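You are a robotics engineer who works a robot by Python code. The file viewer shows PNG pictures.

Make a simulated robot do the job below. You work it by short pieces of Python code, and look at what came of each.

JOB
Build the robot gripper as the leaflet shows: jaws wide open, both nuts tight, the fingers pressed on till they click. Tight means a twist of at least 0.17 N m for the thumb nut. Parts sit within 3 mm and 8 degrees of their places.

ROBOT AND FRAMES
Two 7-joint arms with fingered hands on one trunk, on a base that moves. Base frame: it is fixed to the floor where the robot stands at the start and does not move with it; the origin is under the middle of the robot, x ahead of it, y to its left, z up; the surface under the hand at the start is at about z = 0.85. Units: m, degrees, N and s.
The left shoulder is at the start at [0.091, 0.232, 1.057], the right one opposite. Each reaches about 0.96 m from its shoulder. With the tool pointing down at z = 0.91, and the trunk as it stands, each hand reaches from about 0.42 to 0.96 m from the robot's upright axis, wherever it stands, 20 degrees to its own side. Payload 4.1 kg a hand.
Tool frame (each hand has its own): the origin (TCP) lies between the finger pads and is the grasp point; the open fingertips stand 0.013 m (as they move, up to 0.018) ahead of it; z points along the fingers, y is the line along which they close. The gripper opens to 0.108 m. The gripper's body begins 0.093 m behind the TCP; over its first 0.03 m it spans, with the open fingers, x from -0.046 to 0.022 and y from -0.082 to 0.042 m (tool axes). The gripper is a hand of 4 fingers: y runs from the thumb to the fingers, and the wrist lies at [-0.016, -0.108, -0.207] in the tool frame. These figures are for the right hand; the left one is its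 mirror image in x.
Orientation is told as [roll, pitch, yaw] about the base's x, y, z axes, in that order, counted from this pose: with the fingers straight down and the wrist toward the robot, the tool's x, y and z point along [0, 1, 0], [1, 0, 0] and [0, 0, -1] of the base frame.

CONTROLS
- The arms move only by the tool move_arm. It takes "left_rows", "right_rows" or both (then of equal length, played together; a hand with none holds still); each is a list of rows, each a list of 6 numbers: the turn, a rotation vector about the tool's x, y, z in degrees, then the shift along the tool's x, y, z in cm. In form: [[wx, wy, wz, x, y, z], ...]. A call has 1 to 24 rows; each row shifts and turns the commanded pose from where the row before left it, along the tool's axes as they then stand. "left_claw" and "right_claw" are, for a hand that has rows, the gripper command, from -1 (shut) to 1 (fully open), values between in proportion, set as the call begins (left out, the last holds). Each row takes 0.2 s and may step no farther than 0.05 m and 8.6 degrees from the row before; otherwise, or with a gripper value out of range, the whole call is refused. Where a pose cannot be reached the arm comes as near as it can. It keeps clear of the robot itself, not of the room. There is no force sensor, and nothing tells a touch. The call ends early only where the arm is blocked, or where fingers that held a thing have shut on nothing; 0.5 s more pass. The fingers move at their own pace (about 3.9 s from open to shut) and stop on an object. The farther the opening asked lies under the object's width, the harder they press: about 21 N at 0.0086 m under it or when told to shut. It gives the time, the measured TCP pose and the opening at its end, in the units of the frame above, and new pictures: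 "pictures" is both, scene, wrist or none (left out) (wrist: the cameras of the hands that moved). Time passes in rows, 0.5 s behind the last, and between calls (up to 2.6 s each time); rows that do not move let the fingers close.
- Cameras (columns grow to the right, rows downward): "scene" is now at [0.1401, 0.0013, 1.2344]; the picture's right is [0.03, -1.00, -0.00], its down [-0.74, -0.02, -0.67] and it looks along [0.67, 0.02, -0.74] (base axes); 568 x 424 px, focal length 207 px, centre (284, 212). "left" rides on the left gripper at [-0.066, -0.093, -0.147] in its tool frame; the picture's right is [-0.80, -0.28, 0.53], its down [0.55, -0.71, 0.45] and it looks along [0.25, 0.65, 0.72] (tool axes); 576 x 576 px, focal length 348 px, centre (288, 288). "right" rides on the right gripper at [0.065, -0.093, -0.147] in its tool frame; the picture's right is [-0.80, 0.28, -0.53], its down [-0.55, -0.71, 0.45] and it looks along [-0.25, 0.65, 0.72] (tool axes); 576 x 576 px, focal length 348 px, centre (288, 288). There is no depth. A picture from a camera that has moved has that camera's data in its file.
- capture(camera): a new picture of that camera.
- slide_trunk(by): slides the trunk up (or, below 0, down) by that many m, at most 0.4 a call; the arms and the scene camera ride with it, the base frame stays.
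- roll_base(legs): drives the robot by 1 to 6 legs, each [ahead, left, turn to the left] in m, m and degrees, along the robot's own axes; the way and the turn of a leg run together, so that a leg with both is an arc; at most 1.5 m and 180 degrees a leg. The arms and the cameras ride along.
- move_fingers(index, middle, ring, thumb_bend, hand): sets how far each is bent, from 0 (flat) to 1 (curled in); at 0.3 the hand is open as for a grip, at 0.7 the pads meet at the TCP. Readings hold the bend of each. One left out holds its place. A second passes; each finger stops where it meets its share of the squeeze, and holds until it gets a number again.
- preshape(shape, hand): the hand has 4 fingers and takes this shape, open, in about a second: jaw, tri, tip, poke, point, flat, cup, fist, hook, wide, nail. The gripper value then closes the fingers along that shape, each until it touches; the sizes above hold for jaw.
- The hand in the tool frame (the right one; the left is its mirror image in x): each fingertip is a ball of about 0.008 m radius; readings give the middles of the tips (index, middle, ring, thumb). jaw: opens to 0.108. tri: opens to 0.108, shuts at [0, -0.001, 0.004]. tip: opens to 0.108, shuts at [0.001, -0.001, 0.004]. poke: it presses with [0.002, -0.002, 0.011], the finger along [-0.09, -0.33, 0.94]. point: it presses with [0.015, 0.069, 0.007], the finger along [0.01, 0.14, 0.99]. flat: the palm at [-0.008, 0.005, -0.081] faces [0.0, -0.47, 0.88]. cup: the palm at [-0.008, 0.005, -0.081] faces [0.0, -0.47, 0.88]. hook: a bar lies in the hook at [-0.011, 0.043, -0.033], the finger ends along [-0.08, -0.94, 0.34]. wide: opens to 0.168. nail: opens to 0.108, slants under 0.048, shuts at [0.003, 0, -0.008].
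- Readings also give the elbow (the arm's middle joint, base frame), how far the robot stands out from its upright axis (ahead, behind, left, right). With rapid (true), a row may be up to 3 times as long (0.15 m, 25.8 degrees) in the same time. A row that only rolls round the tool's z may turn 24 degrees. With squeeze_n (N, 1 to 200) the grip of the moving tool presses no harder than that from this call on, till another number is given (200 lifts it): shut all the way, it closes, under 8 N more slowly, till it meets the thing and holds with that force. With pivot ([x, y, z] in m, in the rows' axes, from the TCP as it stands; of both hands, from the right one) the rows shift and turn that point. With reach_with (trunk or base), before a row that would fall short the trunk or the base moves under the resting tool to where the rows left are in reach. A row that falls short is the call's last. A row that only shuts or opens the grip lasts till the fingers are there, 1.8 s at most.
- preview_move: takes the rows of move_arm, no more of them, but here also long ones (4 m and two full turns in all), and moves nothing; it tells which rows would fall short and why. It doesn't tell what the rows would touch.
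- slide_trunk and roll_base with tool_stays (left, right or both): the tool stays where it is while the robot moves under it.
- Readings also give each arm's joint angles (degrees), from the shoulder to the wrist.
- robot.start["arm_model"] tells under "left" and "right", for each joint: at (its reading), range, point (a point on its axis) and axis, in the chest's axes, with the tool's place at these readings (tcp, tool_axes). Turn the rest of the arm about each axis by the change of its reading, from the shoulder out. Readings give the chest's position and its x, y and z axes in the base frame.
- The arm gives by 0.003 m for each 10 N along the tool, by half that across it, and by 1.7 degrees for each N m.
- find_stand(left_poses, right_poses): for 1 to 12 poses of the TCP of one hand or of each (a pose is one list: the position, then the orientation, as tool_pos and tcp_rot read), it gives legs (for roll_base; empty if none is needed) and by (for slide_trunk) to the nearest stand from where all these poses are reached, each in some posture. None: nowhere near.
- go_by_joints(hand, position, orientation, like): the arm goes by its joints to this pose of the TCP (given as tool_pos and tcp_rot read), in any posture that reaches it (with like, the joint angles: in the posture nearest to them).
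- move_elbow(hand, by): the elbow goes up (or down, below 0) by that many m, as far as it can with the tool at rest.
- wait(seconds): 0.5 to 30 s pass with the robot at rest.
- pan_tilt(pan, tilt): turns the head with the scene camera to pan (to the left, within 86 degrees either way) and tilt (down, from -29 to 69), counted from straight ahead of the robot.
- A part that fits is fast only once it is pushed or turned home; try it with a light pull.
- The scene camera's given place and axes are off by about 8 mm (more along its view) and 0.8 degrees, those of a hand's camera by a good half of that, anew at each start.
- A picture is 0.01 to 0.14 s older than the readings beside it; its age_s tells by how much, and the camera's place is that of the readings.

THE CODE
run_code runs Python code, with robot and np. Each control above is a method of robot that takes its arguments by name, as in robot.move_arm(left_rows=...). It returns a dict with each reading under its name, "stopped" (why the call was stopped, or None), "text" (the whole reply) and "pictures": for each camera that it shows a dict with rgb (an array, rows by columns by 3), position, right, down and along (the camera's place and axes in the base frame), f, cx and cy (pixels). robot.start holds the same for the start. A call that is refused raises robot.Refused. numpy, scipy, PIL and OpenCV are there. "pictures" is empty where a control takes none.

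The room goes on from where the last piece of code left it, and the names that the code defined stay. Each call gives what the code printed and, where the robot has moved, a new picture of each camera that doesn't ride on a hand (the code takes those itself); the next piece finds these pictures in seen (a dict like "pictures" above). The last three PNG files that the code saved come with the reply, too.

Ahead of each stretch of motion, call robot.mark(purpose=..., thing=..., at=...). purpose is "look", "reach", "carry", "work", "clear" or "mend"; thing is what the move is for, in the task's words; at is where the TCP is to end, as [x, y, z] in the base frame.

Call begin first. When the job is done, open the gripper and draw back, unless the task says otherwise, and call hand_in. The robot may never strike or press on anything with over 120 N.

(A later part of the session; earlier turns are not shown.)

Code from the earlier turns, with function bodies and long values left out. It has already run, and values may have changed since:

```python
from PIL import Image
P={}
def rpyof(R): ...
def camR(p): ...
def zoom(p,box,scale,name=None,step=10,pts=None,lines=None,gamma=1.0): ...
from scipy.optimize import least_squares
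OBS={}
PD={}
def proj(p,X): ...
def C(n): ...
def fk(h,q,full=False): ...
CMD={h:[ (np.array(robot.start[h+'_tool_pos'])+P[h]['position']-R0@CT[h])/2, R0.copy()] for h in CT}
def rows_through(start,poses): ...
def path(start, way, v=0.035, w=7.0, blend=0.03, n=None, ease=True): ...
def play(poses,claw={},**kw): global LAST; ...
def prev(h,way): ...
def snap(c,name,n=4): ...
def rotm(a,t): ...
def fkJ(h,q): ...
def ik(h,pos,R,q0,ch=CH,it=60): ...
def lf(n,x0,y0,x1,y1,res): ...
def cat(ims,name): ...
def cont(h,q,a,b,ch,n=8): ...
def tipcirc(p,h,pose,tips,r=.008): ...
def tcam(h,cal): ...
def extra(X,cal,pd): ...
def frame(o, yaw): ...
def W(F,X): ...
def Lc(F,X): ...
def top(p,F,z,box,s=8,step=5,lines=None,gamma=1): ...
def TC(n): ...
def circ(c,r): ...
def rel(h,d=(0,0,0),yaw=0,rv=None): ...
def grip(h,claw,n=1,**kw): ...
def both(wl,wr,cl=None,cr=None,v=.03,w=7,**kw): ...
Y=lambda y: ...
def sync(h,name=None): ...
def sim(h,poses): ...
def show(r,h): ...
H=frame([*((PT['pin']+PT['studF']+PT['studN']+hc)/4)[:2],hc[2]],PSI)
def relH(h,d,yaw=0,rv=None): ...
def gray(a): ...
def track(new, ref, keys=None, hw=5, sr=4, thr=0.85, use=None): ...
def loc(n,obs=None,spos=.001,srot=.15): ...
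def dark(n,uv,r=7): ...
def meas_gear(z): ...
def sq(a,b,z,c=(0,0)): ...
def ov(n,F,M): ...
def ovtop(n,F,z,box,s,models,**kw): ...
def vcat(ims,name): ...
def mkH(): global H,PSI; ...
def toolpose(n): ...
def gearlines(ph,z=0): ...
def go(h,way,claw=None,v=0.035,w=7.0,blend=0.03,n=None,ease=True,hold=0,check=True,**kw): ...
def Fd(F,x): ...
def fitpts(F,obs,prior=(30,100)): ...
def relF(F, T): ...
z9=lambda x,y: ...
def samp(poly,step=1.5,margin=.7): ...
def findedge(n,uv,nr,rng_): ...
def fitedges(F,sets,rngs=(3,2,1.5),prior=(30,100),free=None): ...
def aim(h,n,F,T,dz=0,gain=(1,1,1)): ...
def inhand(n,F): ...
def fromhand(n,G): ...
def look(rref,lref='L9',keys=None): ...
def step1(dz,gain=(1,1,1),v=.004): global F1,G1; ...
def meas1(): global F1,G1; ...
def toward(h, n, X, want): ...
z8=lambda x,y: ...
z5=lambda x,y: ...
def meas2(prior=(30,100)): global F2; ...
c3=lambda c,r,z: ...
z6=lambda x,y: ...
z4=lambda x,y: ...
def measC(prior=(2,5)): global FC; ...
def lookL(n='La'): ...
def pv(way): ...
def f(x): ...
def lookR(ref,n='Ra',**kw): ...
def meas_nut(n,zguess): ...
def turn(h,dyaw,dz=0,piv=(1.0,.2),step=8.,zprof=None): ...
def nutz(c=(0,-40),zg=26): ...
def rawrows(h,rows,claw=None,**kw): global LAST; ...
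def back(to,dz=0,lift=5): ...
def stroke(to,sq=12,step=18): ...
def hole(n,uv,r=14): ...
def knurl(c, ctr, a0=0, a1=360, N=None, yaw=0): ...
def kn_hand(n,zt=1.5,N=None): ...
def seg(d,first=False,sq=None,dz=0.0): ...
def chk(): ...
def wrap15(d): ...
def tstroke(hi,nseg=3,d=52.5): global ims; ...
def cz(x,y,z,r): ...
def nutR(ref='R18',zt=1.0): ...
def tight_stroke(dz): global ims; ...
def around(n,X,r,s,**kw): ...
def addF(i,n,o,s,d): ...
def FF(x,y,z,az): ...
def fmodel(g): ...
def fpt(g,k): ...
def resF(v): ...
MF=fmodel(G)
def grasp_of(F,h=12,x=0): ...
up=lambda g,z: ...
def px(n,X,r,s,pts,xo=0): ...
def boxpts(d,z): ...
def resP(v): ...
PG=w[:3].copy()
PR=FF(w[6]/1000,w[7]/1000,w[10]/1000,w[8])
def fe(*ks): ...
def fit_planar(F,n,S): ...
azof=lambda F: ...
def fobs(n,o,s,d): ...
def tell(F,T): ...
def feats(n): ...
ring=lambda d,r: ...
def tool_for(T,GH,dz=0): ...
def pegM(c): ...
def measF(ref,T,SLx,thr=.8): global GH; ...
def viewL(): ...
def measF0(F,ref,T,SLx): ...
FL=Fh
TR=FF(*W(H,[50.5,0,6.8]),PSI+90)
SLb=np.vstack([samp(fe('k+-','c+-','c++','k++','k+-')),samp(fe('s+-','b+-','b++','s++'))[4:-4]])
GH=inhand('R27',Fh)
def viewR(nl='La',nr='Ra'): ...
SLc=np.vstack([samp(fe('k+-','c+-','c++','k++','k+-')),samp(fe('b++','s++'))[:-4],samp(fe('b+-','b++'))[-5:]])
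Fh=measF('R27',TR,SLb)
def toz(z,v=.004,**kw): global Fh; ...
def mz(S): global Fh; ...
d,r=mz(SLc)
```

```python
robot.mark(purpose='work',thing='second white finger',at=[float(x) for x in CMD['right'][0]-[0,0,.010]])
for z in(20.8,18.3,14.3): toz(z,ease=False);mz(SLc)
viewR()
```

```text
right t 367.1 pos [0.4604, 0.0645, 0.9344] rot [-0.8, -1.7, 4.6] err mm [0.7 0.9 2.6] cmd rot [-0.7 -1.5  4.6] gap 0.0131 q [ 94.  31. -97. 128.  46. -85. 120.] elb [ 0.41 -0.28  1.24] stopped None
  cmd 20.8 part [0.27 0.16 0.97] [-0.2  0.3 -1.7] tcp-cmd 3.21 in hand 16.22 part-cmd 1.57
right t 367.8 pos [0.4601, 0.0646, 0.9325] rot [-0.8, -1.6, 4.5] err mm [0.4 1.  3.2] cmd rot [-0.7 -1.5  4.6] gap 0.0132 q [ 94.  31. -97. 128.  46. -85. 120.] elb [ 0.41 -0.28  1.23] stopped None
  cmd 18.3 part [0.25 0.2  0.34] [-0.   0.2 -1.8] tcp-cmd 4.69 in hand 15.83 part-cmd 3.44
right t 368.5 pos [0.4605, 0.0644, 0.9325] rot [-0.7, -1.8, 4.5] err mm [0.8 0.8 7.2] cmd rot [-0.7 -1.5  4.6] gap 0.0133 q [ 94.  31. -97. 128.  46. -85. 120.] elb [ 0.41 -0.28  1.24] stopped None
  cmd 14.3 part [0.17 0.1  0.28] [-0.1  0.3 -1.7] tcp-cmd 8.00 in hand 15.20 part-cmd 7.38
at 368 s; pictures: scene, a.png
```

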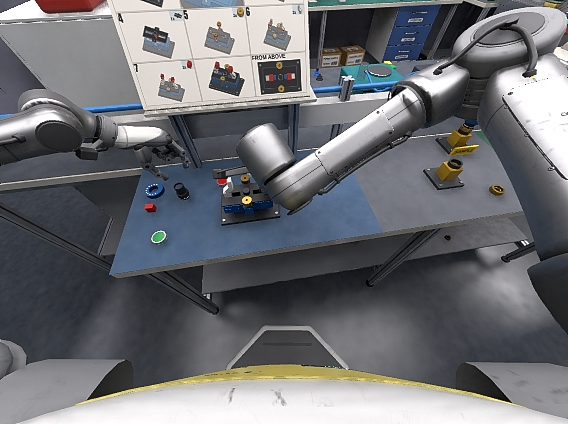

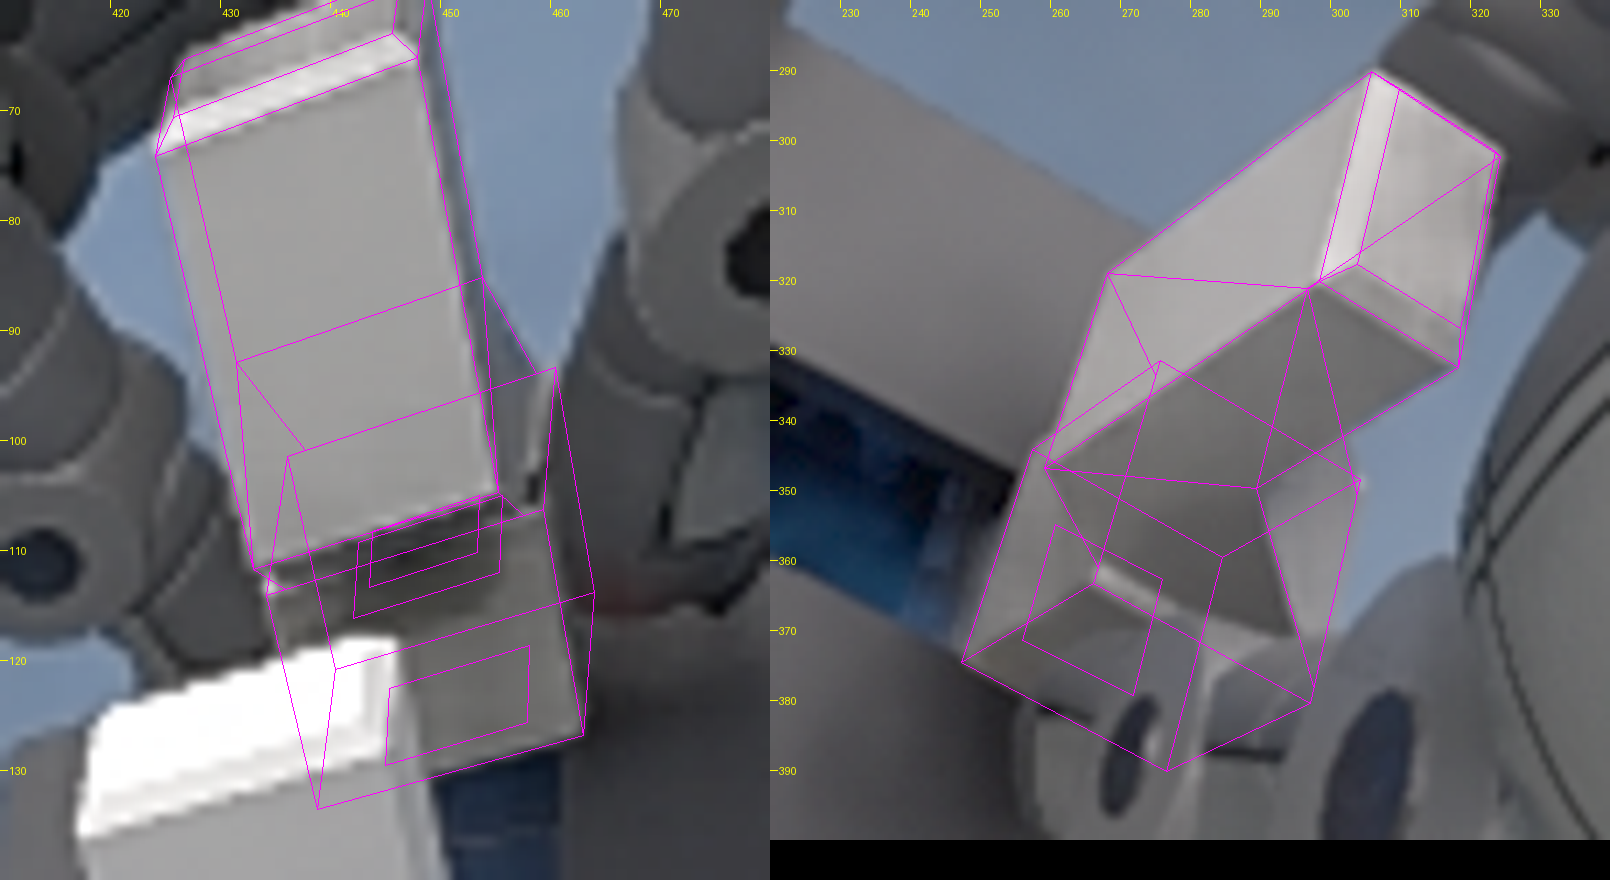

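```python
toz(23.4,v=.003,ease=False);d,r=mz(SLc)
```

```text
right t 369.8 pos [0.4609, 0.0653, 0.9341] rot [-0.8, -1.5, 4.5] err mm [ 1.2  1.7 -0.3] cmd rot [-0.7 -1.5  4.6] gap 0.0132 q [ 94.  31. -96. 128.  47. -86. 120.] elb [ 0.41 -0.28  1.24] stopped None
  cmd 23.4 part [0.17 0.37 0.9 ] [-0.5 -0.1 -1.8] tcp-cmd 0.93 in hand 16.61 part-cmd -1.10
at 370 s; pictures: scene
```

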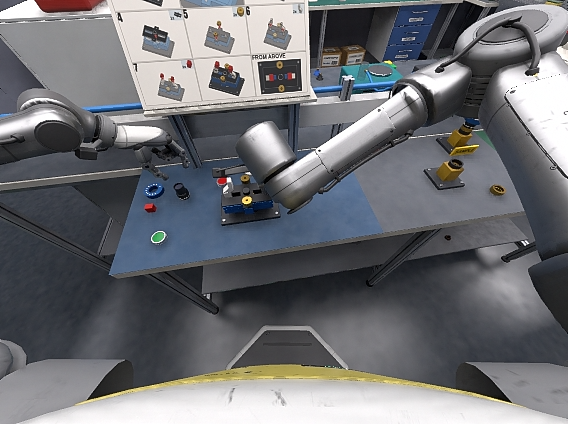

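```python
P['Q2']=P['Ra'];PD['Q2']=PD['Ra'];P['QL2']=P['La'];PD['QL2']=PD['La']
Fv=(W(H,[43.5,0,0]),np.c_[-H[1][:,1],H[1][:,2],-H[1][:,0]])
cat([top(C(n),Fv,0,(-10,-14,12,14),24,step=2,gamma=.6) for n in('L14','QL1','QL2')],'a.png')
cat([top(C(n),H,0,(28,-12,50,16),24,step=2,gamma=.6) for n in('R27','Q1','Q2')],'b.png')
```

```text
at 370 s; pictures: a.png, b.png
```

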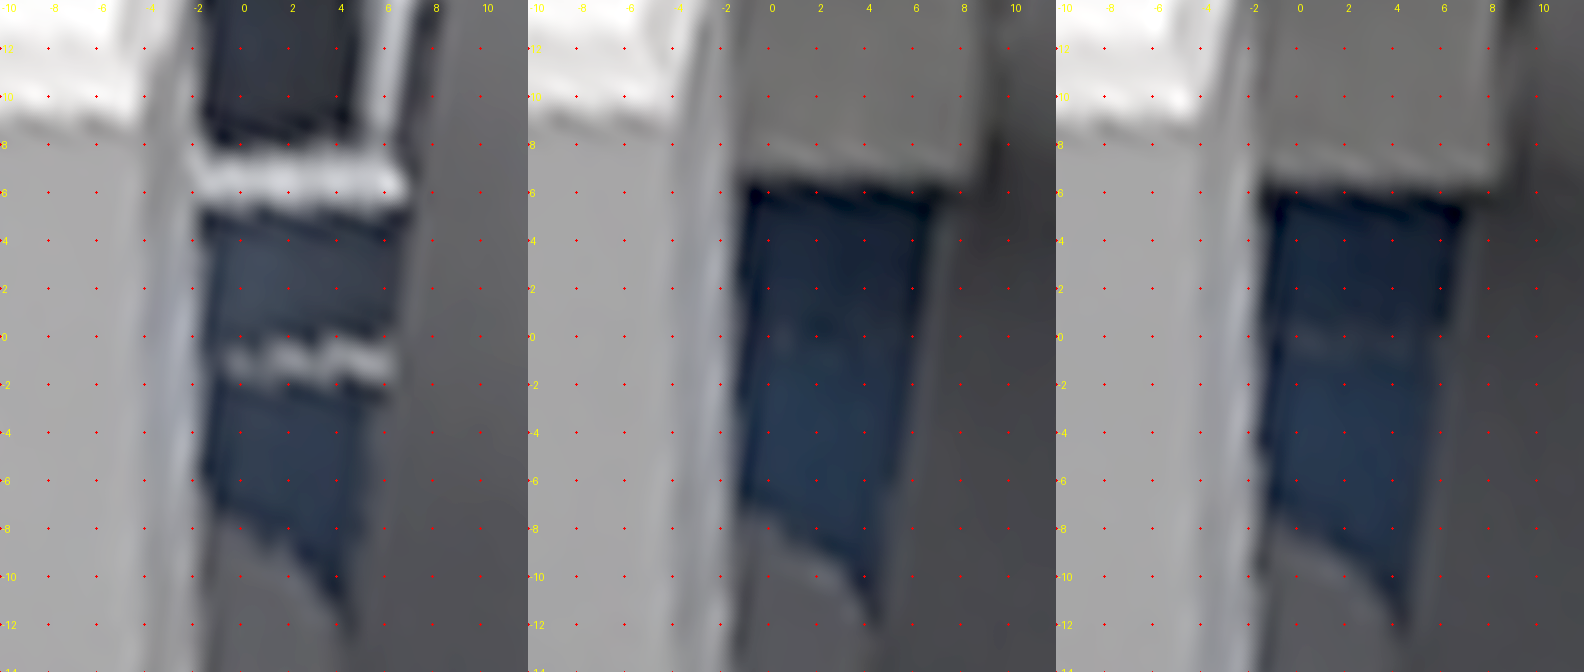

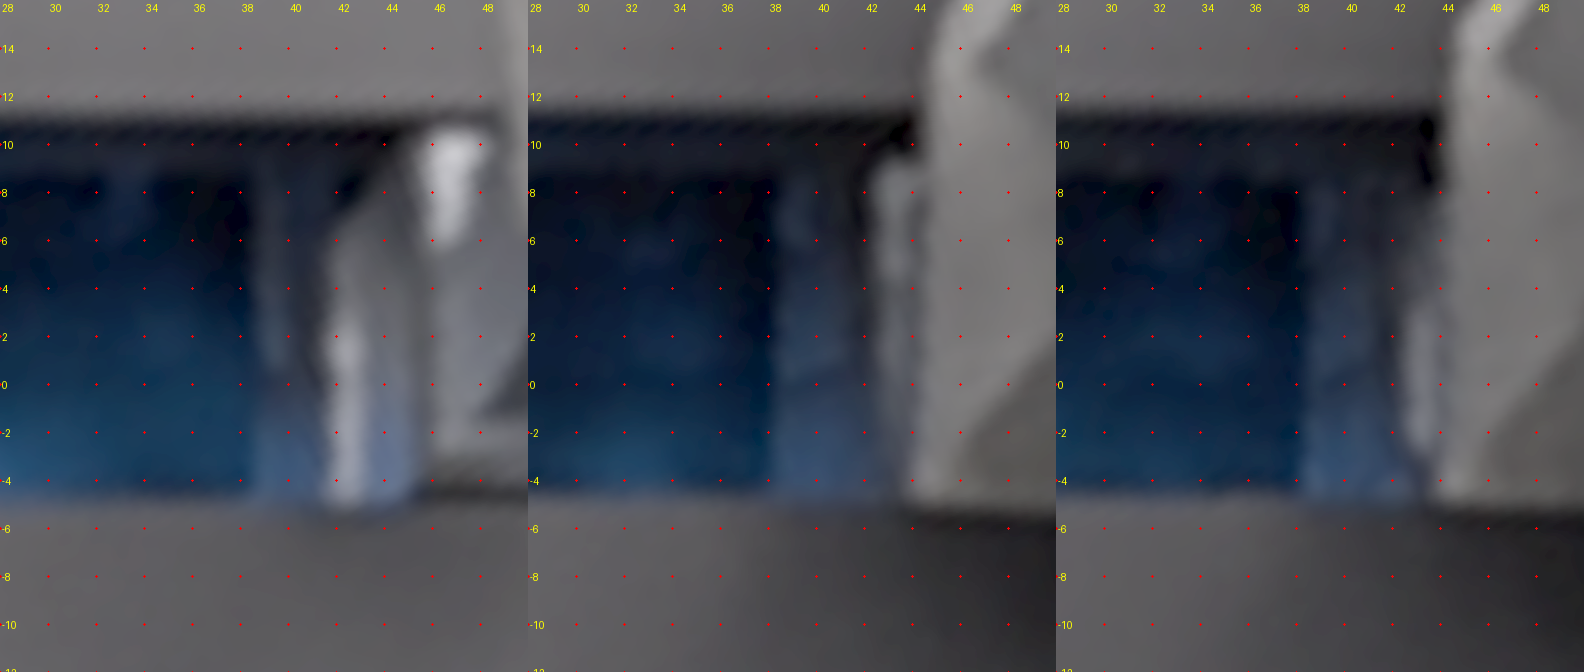

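```python
robot.mark(purpose='clear',thing='second white finger',at=[float(x) for x in CMD['right'][0]+[0,0,.065]])
go('right',[relH('right',(0,0,-1))],n=1,claw=-.26)
FR=Fh=measF0(Fh,'R27',TR,SLc);viewR()
if relF(FR,TR)[0][2]<.8:
    p,R=CMD['right'];Rp=Y(-51.3);gp=(W(PR,[0,0,13])-Rp@np.array([.3,-.6,4.6])/1000,Rp)
    robot.mark(purpose='reach',thing='red pad',at=[float(x) for x in gp[0]])
    go('right',[(p+[0,0,.066],R),(np.array([gp[0][0]-.02,gp[0][1]+.03,.95]),Rp),up(gp,.903)],v=.04,blend=.015,hold=1)
    snap('right','R28');lookL();P['L15']=P['La'];PD['L15']=PD['La']
    def bx(*ks): return np.array([[PG[0]*(1 if k[1]=='+' else -1),PG[1]*(1 if k[2]=='+' else -1),PG[2]*(k[0]=='t')] for k in ks])
    MP=[bx('b++','b+-','b--','b-+','b++'),bx('t++','t+-','t--','t-+','t++')]+[bx('b'+k,'t'+k) for k in('++','+-','--','-+')]
    PR2=FF(*PR[0],azof(PR)+180)
    cat([Image.fromarray(P['R28']['rgb']),around('R28',W(PR,[0,0,10]),45,7,lines=ov('R28',PR2,MP)),zoom(P['L15'],(380,40,500,230),4,lines=ov('L15',FR,MF)+ov('L15',FL,MF))],'b.png')
```

```text
right t 370.5 pos [0.4607, 0.0652, 0.9346] rot [-0.8, -1.5, 4.5] err mm [1.  1.6 1.2] cmd rot [-0.7 -1.5  4.6] gap 0.0167 q [ 94.  31. -96. 128.  47. -86. 120.] elb [ 0.41 -0.28  1.23] stopped None
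La cam-derived tool err mm [-0.2 -0.6 -0.5] deg [ 0.14 -0.09 -0.19]
La loc [-0.01 -0.06 -0.03] [0.9 0.4 0.7] {'bNL': 0.2, 'bFL': 0.1, 'hbF': 0.1, 'ebN': 0.3, 'ebF': 0.4, 'pN': 0.1, 'pF': 0.2}
Ra cam-derived tool err mm [2.2 1.1 1.4] deg [-0.12 -0.16 -0.07]
Ra loc [-0.02  0.01  0.16] [-0.5 -0.   0.3] {'bNR': 0.0, 'nA': 0.1, 'nB': 0.2}
edge fit n [103, 73] med 0.12
rel [array([ 0.34, -0.16,  0.48]), array([ 0.02, -0.13, -1.97])]
right t 375.3 pos [0.7079, -0.3268, 0.9043] rot [0.1, -0.3, -51.5] err mm [ 0.6 -0.8  1.3] cmd rot [  0.    0.  -51.3] gap 0.0402 q [ 84.  54. -98.  88.  58. -76. 114.] elb [ 0.35 -0.44  1.21] stopped None
R28 cam-derived tool err mm [ 1.  -1.1  2.6] deg [-0.28 -0.25 -0.14]
La cam-derived tool err mm [-0.2 -1.  -0.5] deg [ 0.15 -0.09 -0.19]
La loc [ 0.02 -0.07 -0.03] [0.9 0.3 0.7] {'bNL': 0.1, 'bFL': 0.1, 'hbF': 0.4, 'ebN': 0.2, 'ebF': 0.5, 'pN': 0.1, 'pF': 0.2}
at 375 s; pictures: scene, a.png, b.png
```

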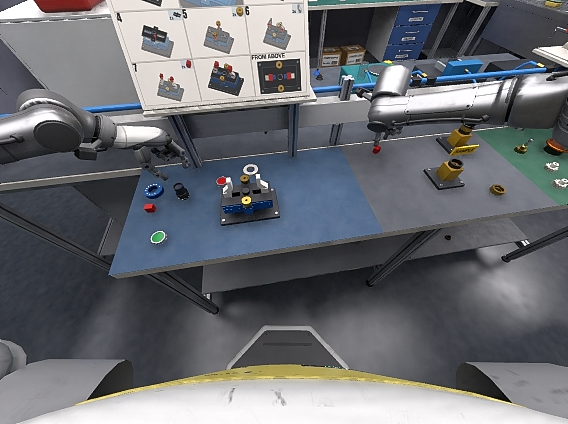

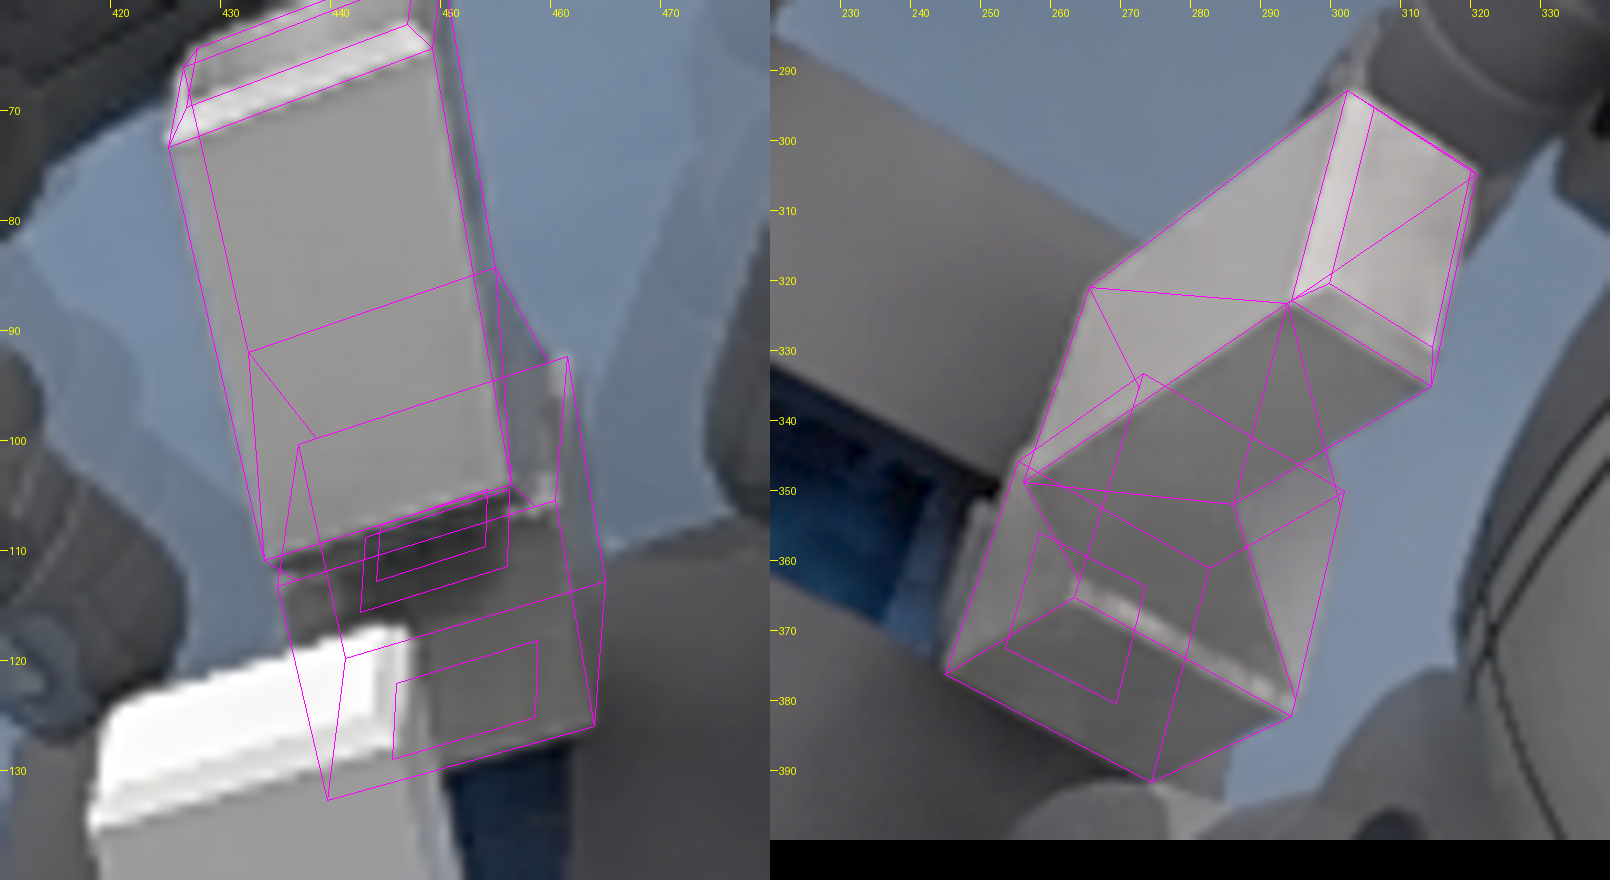

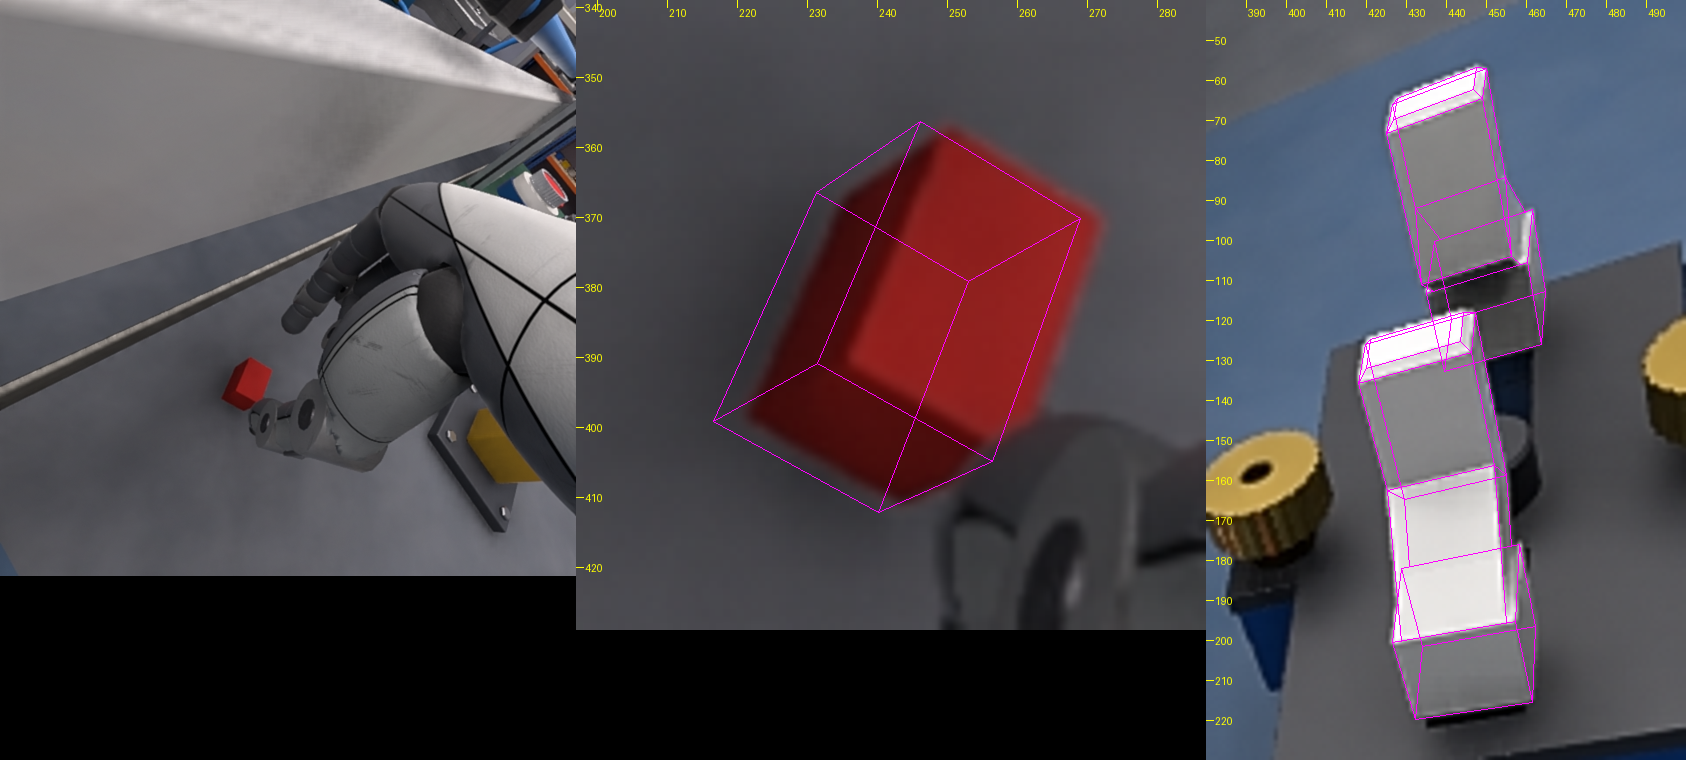

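```python
o=proj(C('R28'),W(PR,[0,0,10])).astype(int)-45
cs={'t+-':(372,124),'t--':(531,215),'t++':(270,357),'b+-':(262,202),'b++':(171,416),'b-+':(332,506)}
def bxd(d,k): return [d[0]*(1 if k[1]=='+' else -1),d[1]*(1 if k[2]=='+' else -1),d[2]*(k[0]=='t')]
f=lambda v:np.concatenate([proj(C('R28'),W(FF(v[3]/1000,v[4]/1000,.851,v[5]),bxd(v,k)))-(o+np.array(u)/7) for k,u in cs.items()])
s=least_squares(f,np.r_[PG,PR2[0][:2]*1000,azof(PR2)]);print(s.x.round(2),s.fun.round(1))
Pa=FF(s.x[3]/1000,s.x[4]/1000,.851,s.x[5]);PGa=s.x[:3].copy()
t=toward('right','R28',W(Pa,[0,0,13]),(.2,-.6,5.0));print((t[0]-gp[0])*1000,t[0]);Rg=Y(azof(Pa)-90)
go('right',[(np.r_[t[0][:2],.89],Rg),(t[0],Rg)],v=.015)
snap('right','R29')
cat([around('R29',W(PR,[0,0,10]),45,8),around('R29',W(PR,[0,0,10]),45,8,lines=ov('R29',Pa,MP))],'b.png')
```

```text
[   8.24   10.8    20.95  706.28 -327.62   39.33] [-0.3  0.1 -0.2  0.6  0.8  0.   0.1 -0.8 -0.4  0.2 -0.1 -0.1]
[-1.8138 -1.1394 -2.2137] [ 0.7055 -0.3271  0.8664]
right t 376.5 pos [0.7068, -0.3274, 0.8672] rot [0.1, -0.2, -51.0] err mm [ 1.3 -0.3  0.8] cmd rot [  0.    0.  -50.7] gap 0.0402 q [ 81.  52. -99.  87.  56. -74. 116.] elb [ 0.36 -0.43  1.19] stopped None
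R29 cam-derived tool err mm [1.8 0.8 2. ] deg [-0.25 -0.34 -0.28]
at 376 s; pictures: scene, b.png
```

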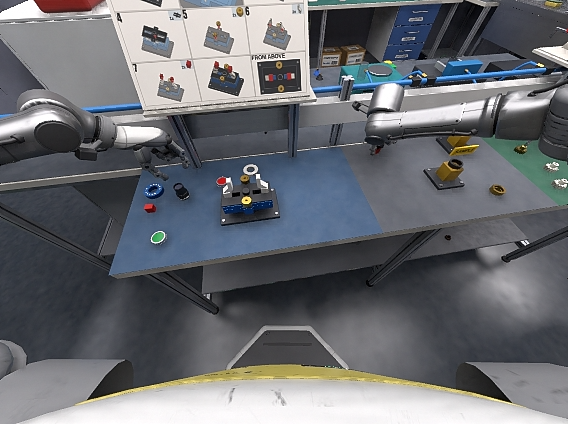

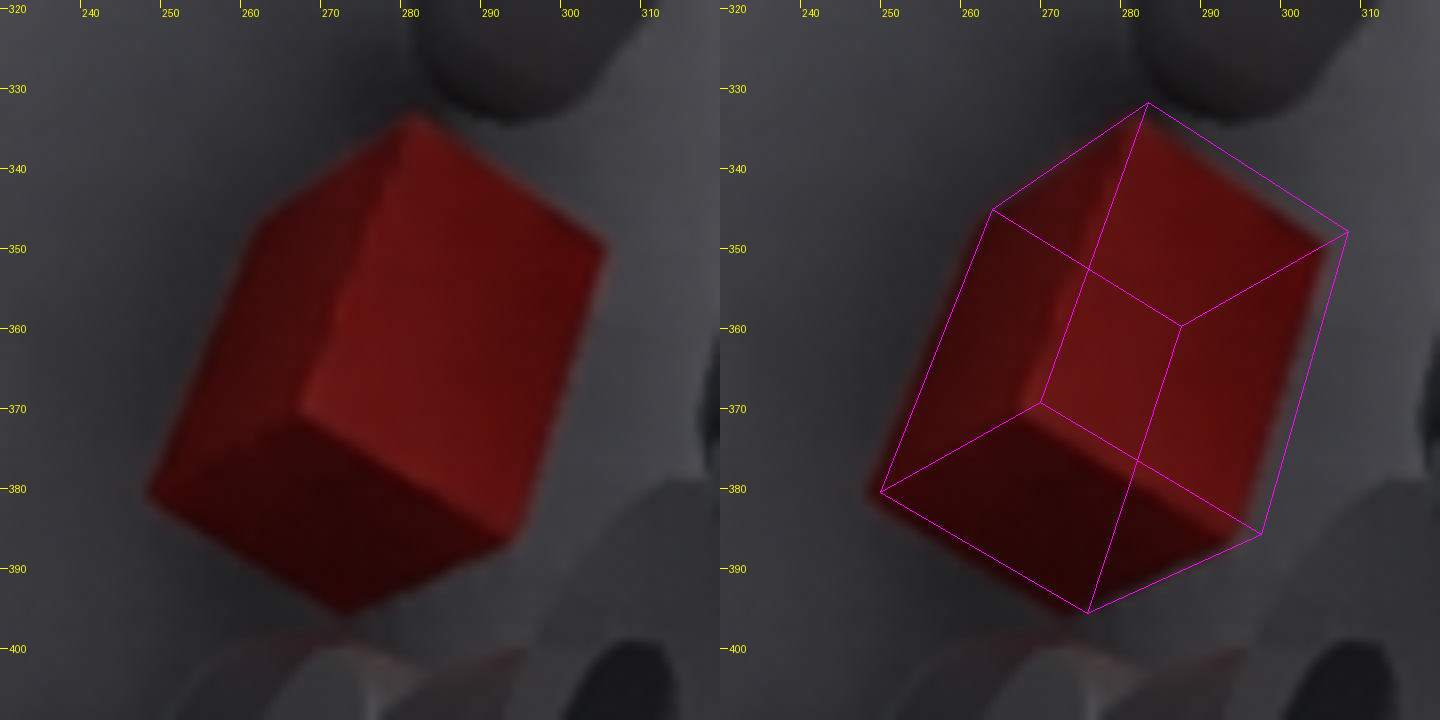

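```python
o=proj(C('R29'),W(PR,[0,0,10])).astype(int)-45
cs={'t+-':(413,110),'t--':(610,246),'t++':(297,410),'t-+':(519,541),'b+-':(258,220),'b++':(142,494),'b-+':(344,617)}
f=lambda v:np.concatenate([proj(C('R29'),W(FF(v[3]/1000,v[4]/1000,.851,v[5]),bxd(v,k)))-(o+np.array(u)/8) for k,u in cs.items()])
s=least_squares(f,np.r_[PG,Pa[0][:2]*1000,azof(Pa)]);print(s.x.round(2),s.fun.round(1))
PG=np.array([8.15,11.15,20.6]);MP=[bx('b++','b+-','b--','b-+','b++'),bx('t++','t+-','t--','t-+','t++')]+[bx('b'+k,'t'+k) for k in('++','+-','--','-+')]
Pb=FF(s.x[3]/1000,s.x[4]/1000,.851,s.x[5]);tp,tR=toolpose('R29');e=tR.T@(W(Pb,[0,0,13])-tp)*1000;print(e,azof(Pb)-90-rpyof(tR)[2])
if np.abs(e-[.2,-.6,4.6]).max()<1.8:
    grip('right',-1,2,squeeze_n=200);snap('right','R30')
    cat([around('R30',W(PR,[0,0,10]),45,8,gamma=.7),around('R30',W(PR,[0,0,10]),45,8,lines=ov('R30',Pb,MP))],'b.png')
```

```text
[   8.11   11.     20.31  706.34 -326.06   38.29] [-0.1  0.4  0.  -0.2  0.2 -0.5 -0.3  0.1 -0.  -0.2 -0.1  0.3  0.2  0.2]
[-0.5757 -0.8331  4.4453] -0.7631521703398718
right t 378.4 pos [0.7066, -0.3275, 0.8672] rot [0.1, -0.2, -51.0] err mm [ 1.1 -0.4  0.8] cmd rot [  0.    0.  -50.7] gap 0.0153 q [ 81.  52. -99.  87.  56. -74. 116.] elb [ 0.35 -0.44  1.2 ] stopped None
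tips [[0.7, 13.8, 4.0], [-9.4, -4.4, -58.6], [-26.3, -6.9, -67.1], [0.0, -17.8, 3.5]] [0.64, 0.98, 1.0, 0.63]
R30 cam-derived tool err mm [1.7 0.7 2. ] deg [-0.25 -0.33 -0.26]
at 378 s; pictures: scene, b.png
```

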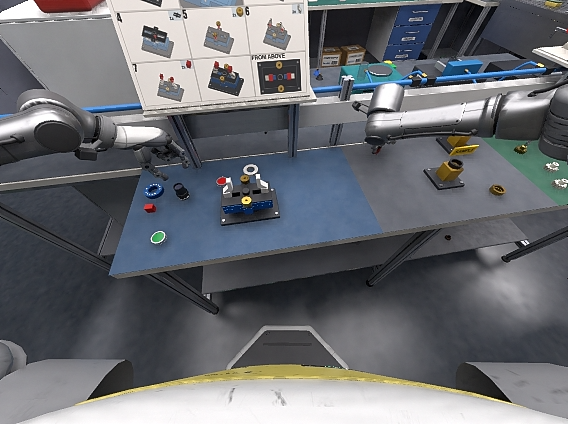

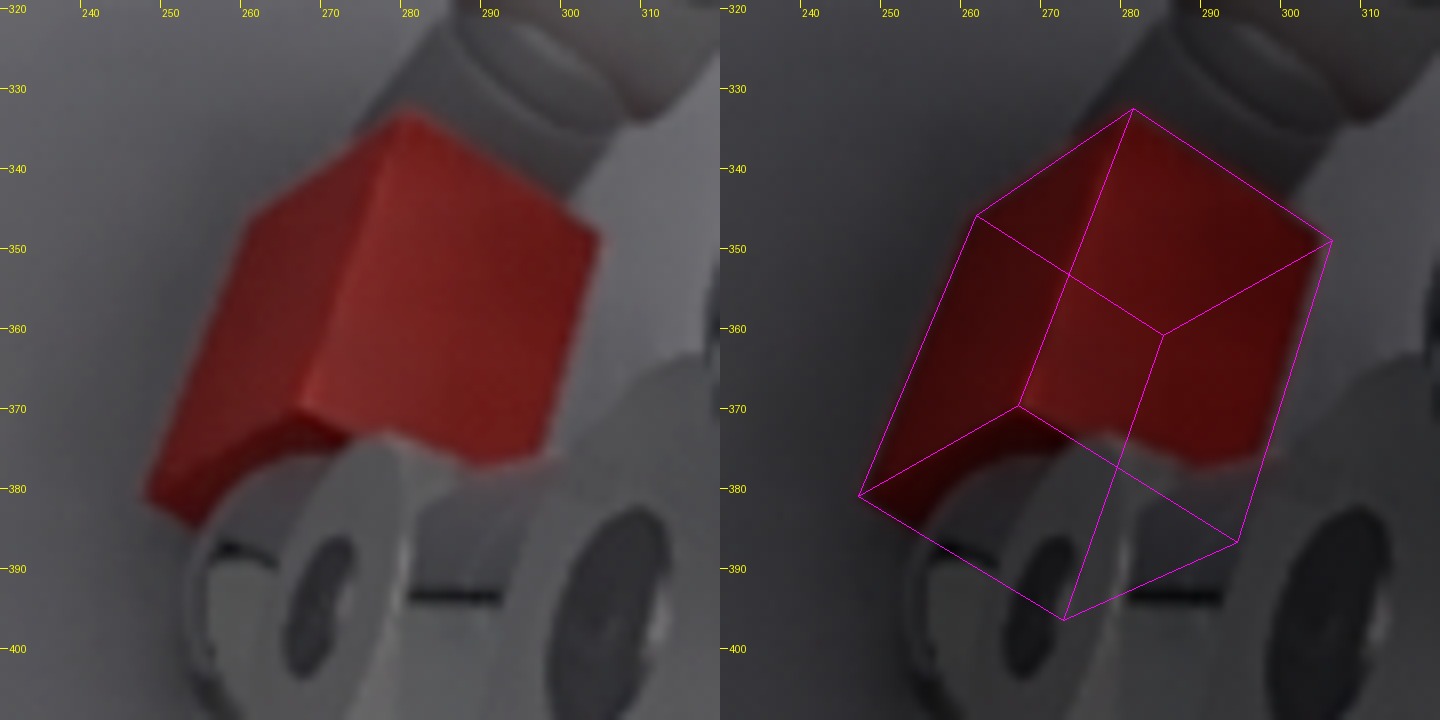

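```python
SP=np.vstack([samp(bx('t++','b++','b+-','t+-','t--'),1),samp(bx('t--','t-+'),1)[:13],samp(bx('t++','t+-'),1.5),samp(bx('b++','b-+'),1)[:3]])
Pc=fitedges(Pb,[('R30',SP)],rngs=(2,1.5),prior=(2,.4));GH=inhand('R30',Pc);print(GH[0]*1000,tell(Pc,Pb))
TB=FF(*W(FR,[13.08,0,57.7]),azof(FR));print(Lc(H,TB[0]))
hv=tool_for(TB,GH,6);print(hv[0],rpyof(hv[1]))
robot.mark(purpose='carry',thing='red pad',at=[float(x) for x in tool_for(TB,GH,-17)[0]])
p,R=CMD['right']
go('right',[(p+[-.005,0,.045],R),(np.array([.57,-.21,.98]),Y(-25)),(hv[0]+[0,-.015,.018],hv[1]),hv],v=.038,w=7.5,blend=.02,hold=2)
lookL();snap('right','R31');PD.pop('R31',None);P['L16']=P['La'];PD['L16']=PD['La']
ob={**track('R31','R12',['bNR','bFR','bNL','bFL'],sr=5,thr=.75),**track('R31','R27',None,sr=5,thr=.75)}
loc('R31',ob,spos=.0015)
Ph=fromhand('R31',GH);print(relF(Ph,TB))
cat([zoom(P['La'],(0,0,576,576),1,step=0),zoom(P['R31'],(0,0,576,576),1,step=0,pts=list(ob.values()))],'a.png')
cat([zoom(P['L16'],(390,10,490,110),8,lines=ov('L16',Ph,MP)),around('R31',W(Ph,[0,0,0]),60,7,lines=ov('R31',Ph,MP)+ov('R31',FR,MF))],'b.png')
```

```text
edge fit n [95] med 0.15
[-0.5612 -0.8911 17.8069] (array([-0.1 , -0.05, -0.36]), array([0.66, 0.54, 1.08]))
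[37.6318  0.2685 64.9488]
[0.4596 0.0797 0.9998] [ 0.629  -1.0661  7.5068]
right t 383.2 pos [0.46, 0.0797, 1.0014] rot [0.8, -1.2, 7.1] err mm [0.4 0.  1.6] cmd rot [ 0.6 -1.1  7.5] gap 0.0144 q [100.  33. -90. 129.  55. -83. 116.] elb [ 0.4  -0.28  1.28] stopped None
La cam-derived tool err mm [-0.2 -0.6 -0.6] deg [ 0.14 -0.09 -0.19]
La loc [-0.01 -0.05 -0.02] [0.9 0.4 0.7] {'bNL': 0.2, 'bFL': 0.1, 'hbF': 0.1, 'ebN': 0.4, 'ebF': 0.5, 'pN': 0.1, 'pF': 0.2}
R31 cam-derived tool err mm [ 0.3 -0.6  2. ] deg [-0.02 -0.13 -0.28]
R31 loc [ 0.06 -0.06  0.09] [-0.4  1.6 -0.1] {'bNR': 0.1, 'nA': 0.1, 'nB': 0.1}
(array([-1.3178,  0.4374,  7.9417]), array([ 0.1967,  0.0158, -0.1951]))
at 383 s; pictures: scene, a.png, b.png
```

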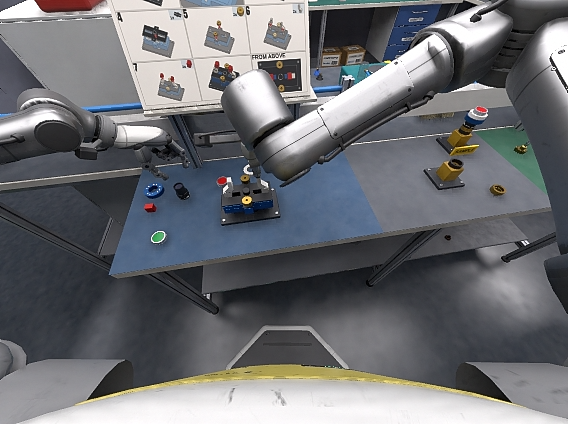

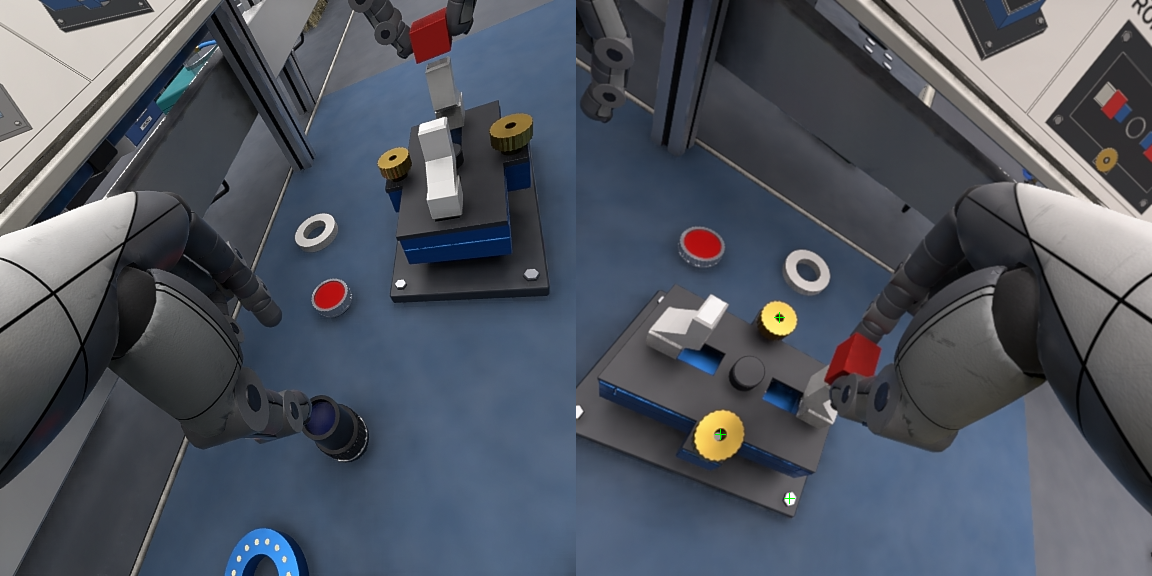

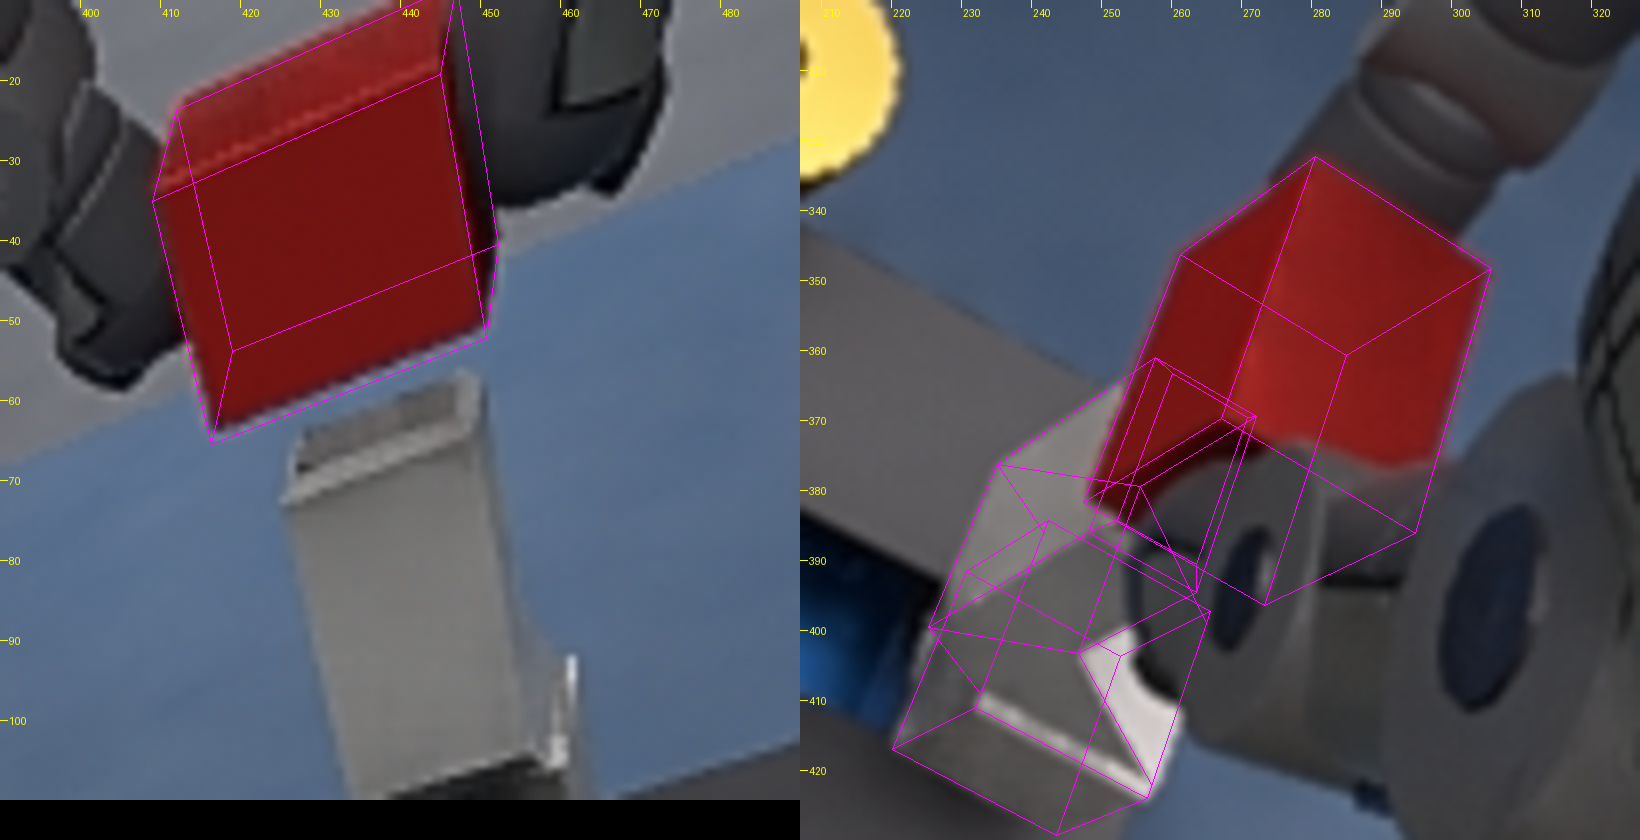

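```python
for k in ob: OBS[('R31',k)]=ob[k]
SPL=np.vstack([samp(bx('t+-','b+-','b++','t++'),1.2),samp(bx('t--','t-+'),1.2)])
SFR=np.vstack([samp(fe('k++','k+-','c+-'))[:18],samp(fe('b++','b-+','s-+')),samp(fe('w-+','k-+'))])
SFL=np.vstack([samp(fe('k+-','c+-'))[:8],samp(fe('k++','c++'))[:8],samp(fe('k+-','k++')),samp(fe('b+-','b++'))[-5:]])
FR=fitedges(FR,[('R31',SFR),('L16',SLc)],rngs=(2,1.5),prior=(1,1));print(relF(FR,TR));TB=(W(FR,[13.08,0,57.7]),FR[1])
Ph=fitedges(Ph,[('R31',SP),('L16',SPL)],prior=(10,3));GH=inhand('R31',Ph);print(relF(Ph,TB),GH[0]*1000)
import io,contextlib
def mP():
    global GH,Ph
    with contextlib.redirect_stdout(io.StringIO()):
        lookL();lookR('R31',thr=.75);Ph=fitedges(fromhand('Ra',GH),[('Ra',SP),('La',SPL)],rngs=(3,2,1.5),prior=(5,2));GH=inhand('Ra',Ph)
    d,r=relF(Ph,TB);zc=Lc(H,CMD['right'][0])[2];print('  cmd %.1f pad'%zc,d.round(2),r.round(1),'tcp-cmd %.2f'%(Lc(H,toolpose('Ra')[0])[2]-zc),'in hand',(GH[0]*1000).round(2),'pad-cmd %.2f'%(d[2]-zc+80));return d,r
def viewP(): cat([zoom(P['La'],(390,20,490,120),8,lines=ov('La',Ph,MP)+ov('La',FR,MF)),zoom(P['Ra'],(207,310,327,430),7,lines=ov('Ra',Ph,MP)+ov('Ra',FR,MF))],'b.png')
go('right',[aim('right','R31',Ph,TB,2)],v=.004,w=2.5)
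d,r=mP();viewP()
```

```text
edge fit n [52, 68] med 0.09
(array([ 0.194 , -0.143 ,  0.3199]), array([ 0.0368,  0.1712, -2.1041]))
edge fit n [103, 69] med 0.2
(array([-1.6906,  0.0128,  8.7905]), array([-0.3646, -0.4798, -0.2988])) [-0.3597 -1.279  17.0415]
right t 384.3 pos [0.4588, 0.0777, 0.9936] rot [1.0, -1.8, 7.6] err mm [-0.9 -0.2  0.6] cmd rot [ 1.1 -1.4  7.8] gap 0.0144 q [ 99.  34. -91. 129.  53. -83. 116.] elb [ 0.4  -0.29  1.28] stopped None
  cmd 82.0 pad [0.62 0.37 1.93] [ 0.2 -0.4  0.4] tcp-cmd 2.16 in hand [-0.48 -1.17 17.32] pad-cmd -0.06
at 384 s; pictures: scene, b.png
```

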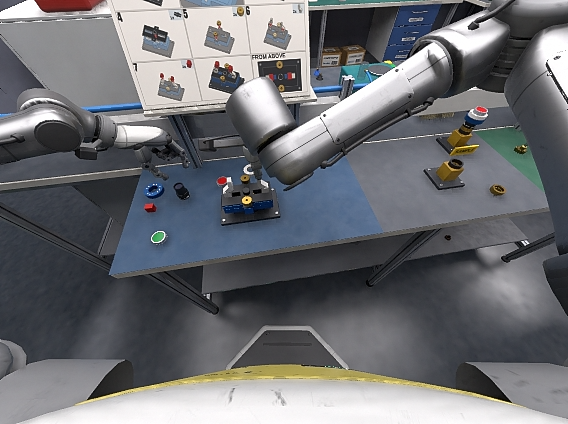

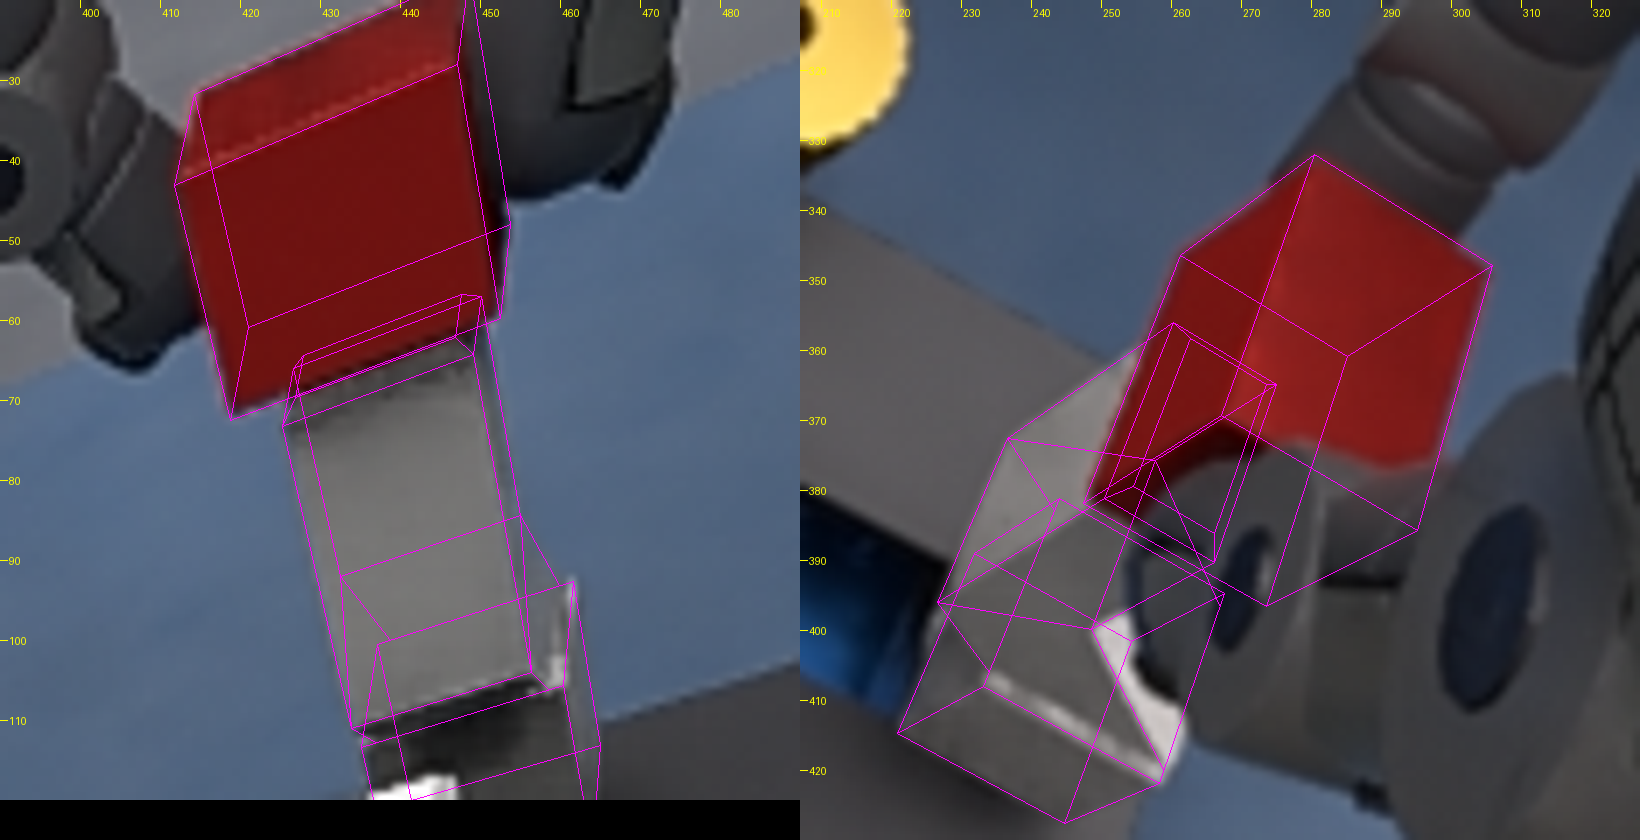

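```python
robot.mark(purpose='work',thing='red pad',at=[float(x) for x in CMD['right'][0]-[0,0,.02]])
go('right',[relH('right',(-.45,-.3,-1.5)),relH('right',(-.45,-.3,-6.5))],v=.003,blend=.001)
d,r=mP();viewP()
```

```text
right t 385.6 pos [0.4604, 0.0783, 0.988] rot [1.0, -1.7, 7.6] err mm [1.  0.1 1.5] cmd rot [ 1.1 -1.4  7.8] gap 0.0144 q [ 98.  33. -92. 129.  52. -83. 116.] elb [ 0.4  -0.29  1.27] stopped None
  cmd 75.5 pad [ 0.27  0.5  -4.57] [-0.3 -0.5  0.2] tcp-cmd 1.76 in hand [-0.35 -1.55 16.92] pad-cmd -0.06
at 386 s; pictures: scene, b.png
```

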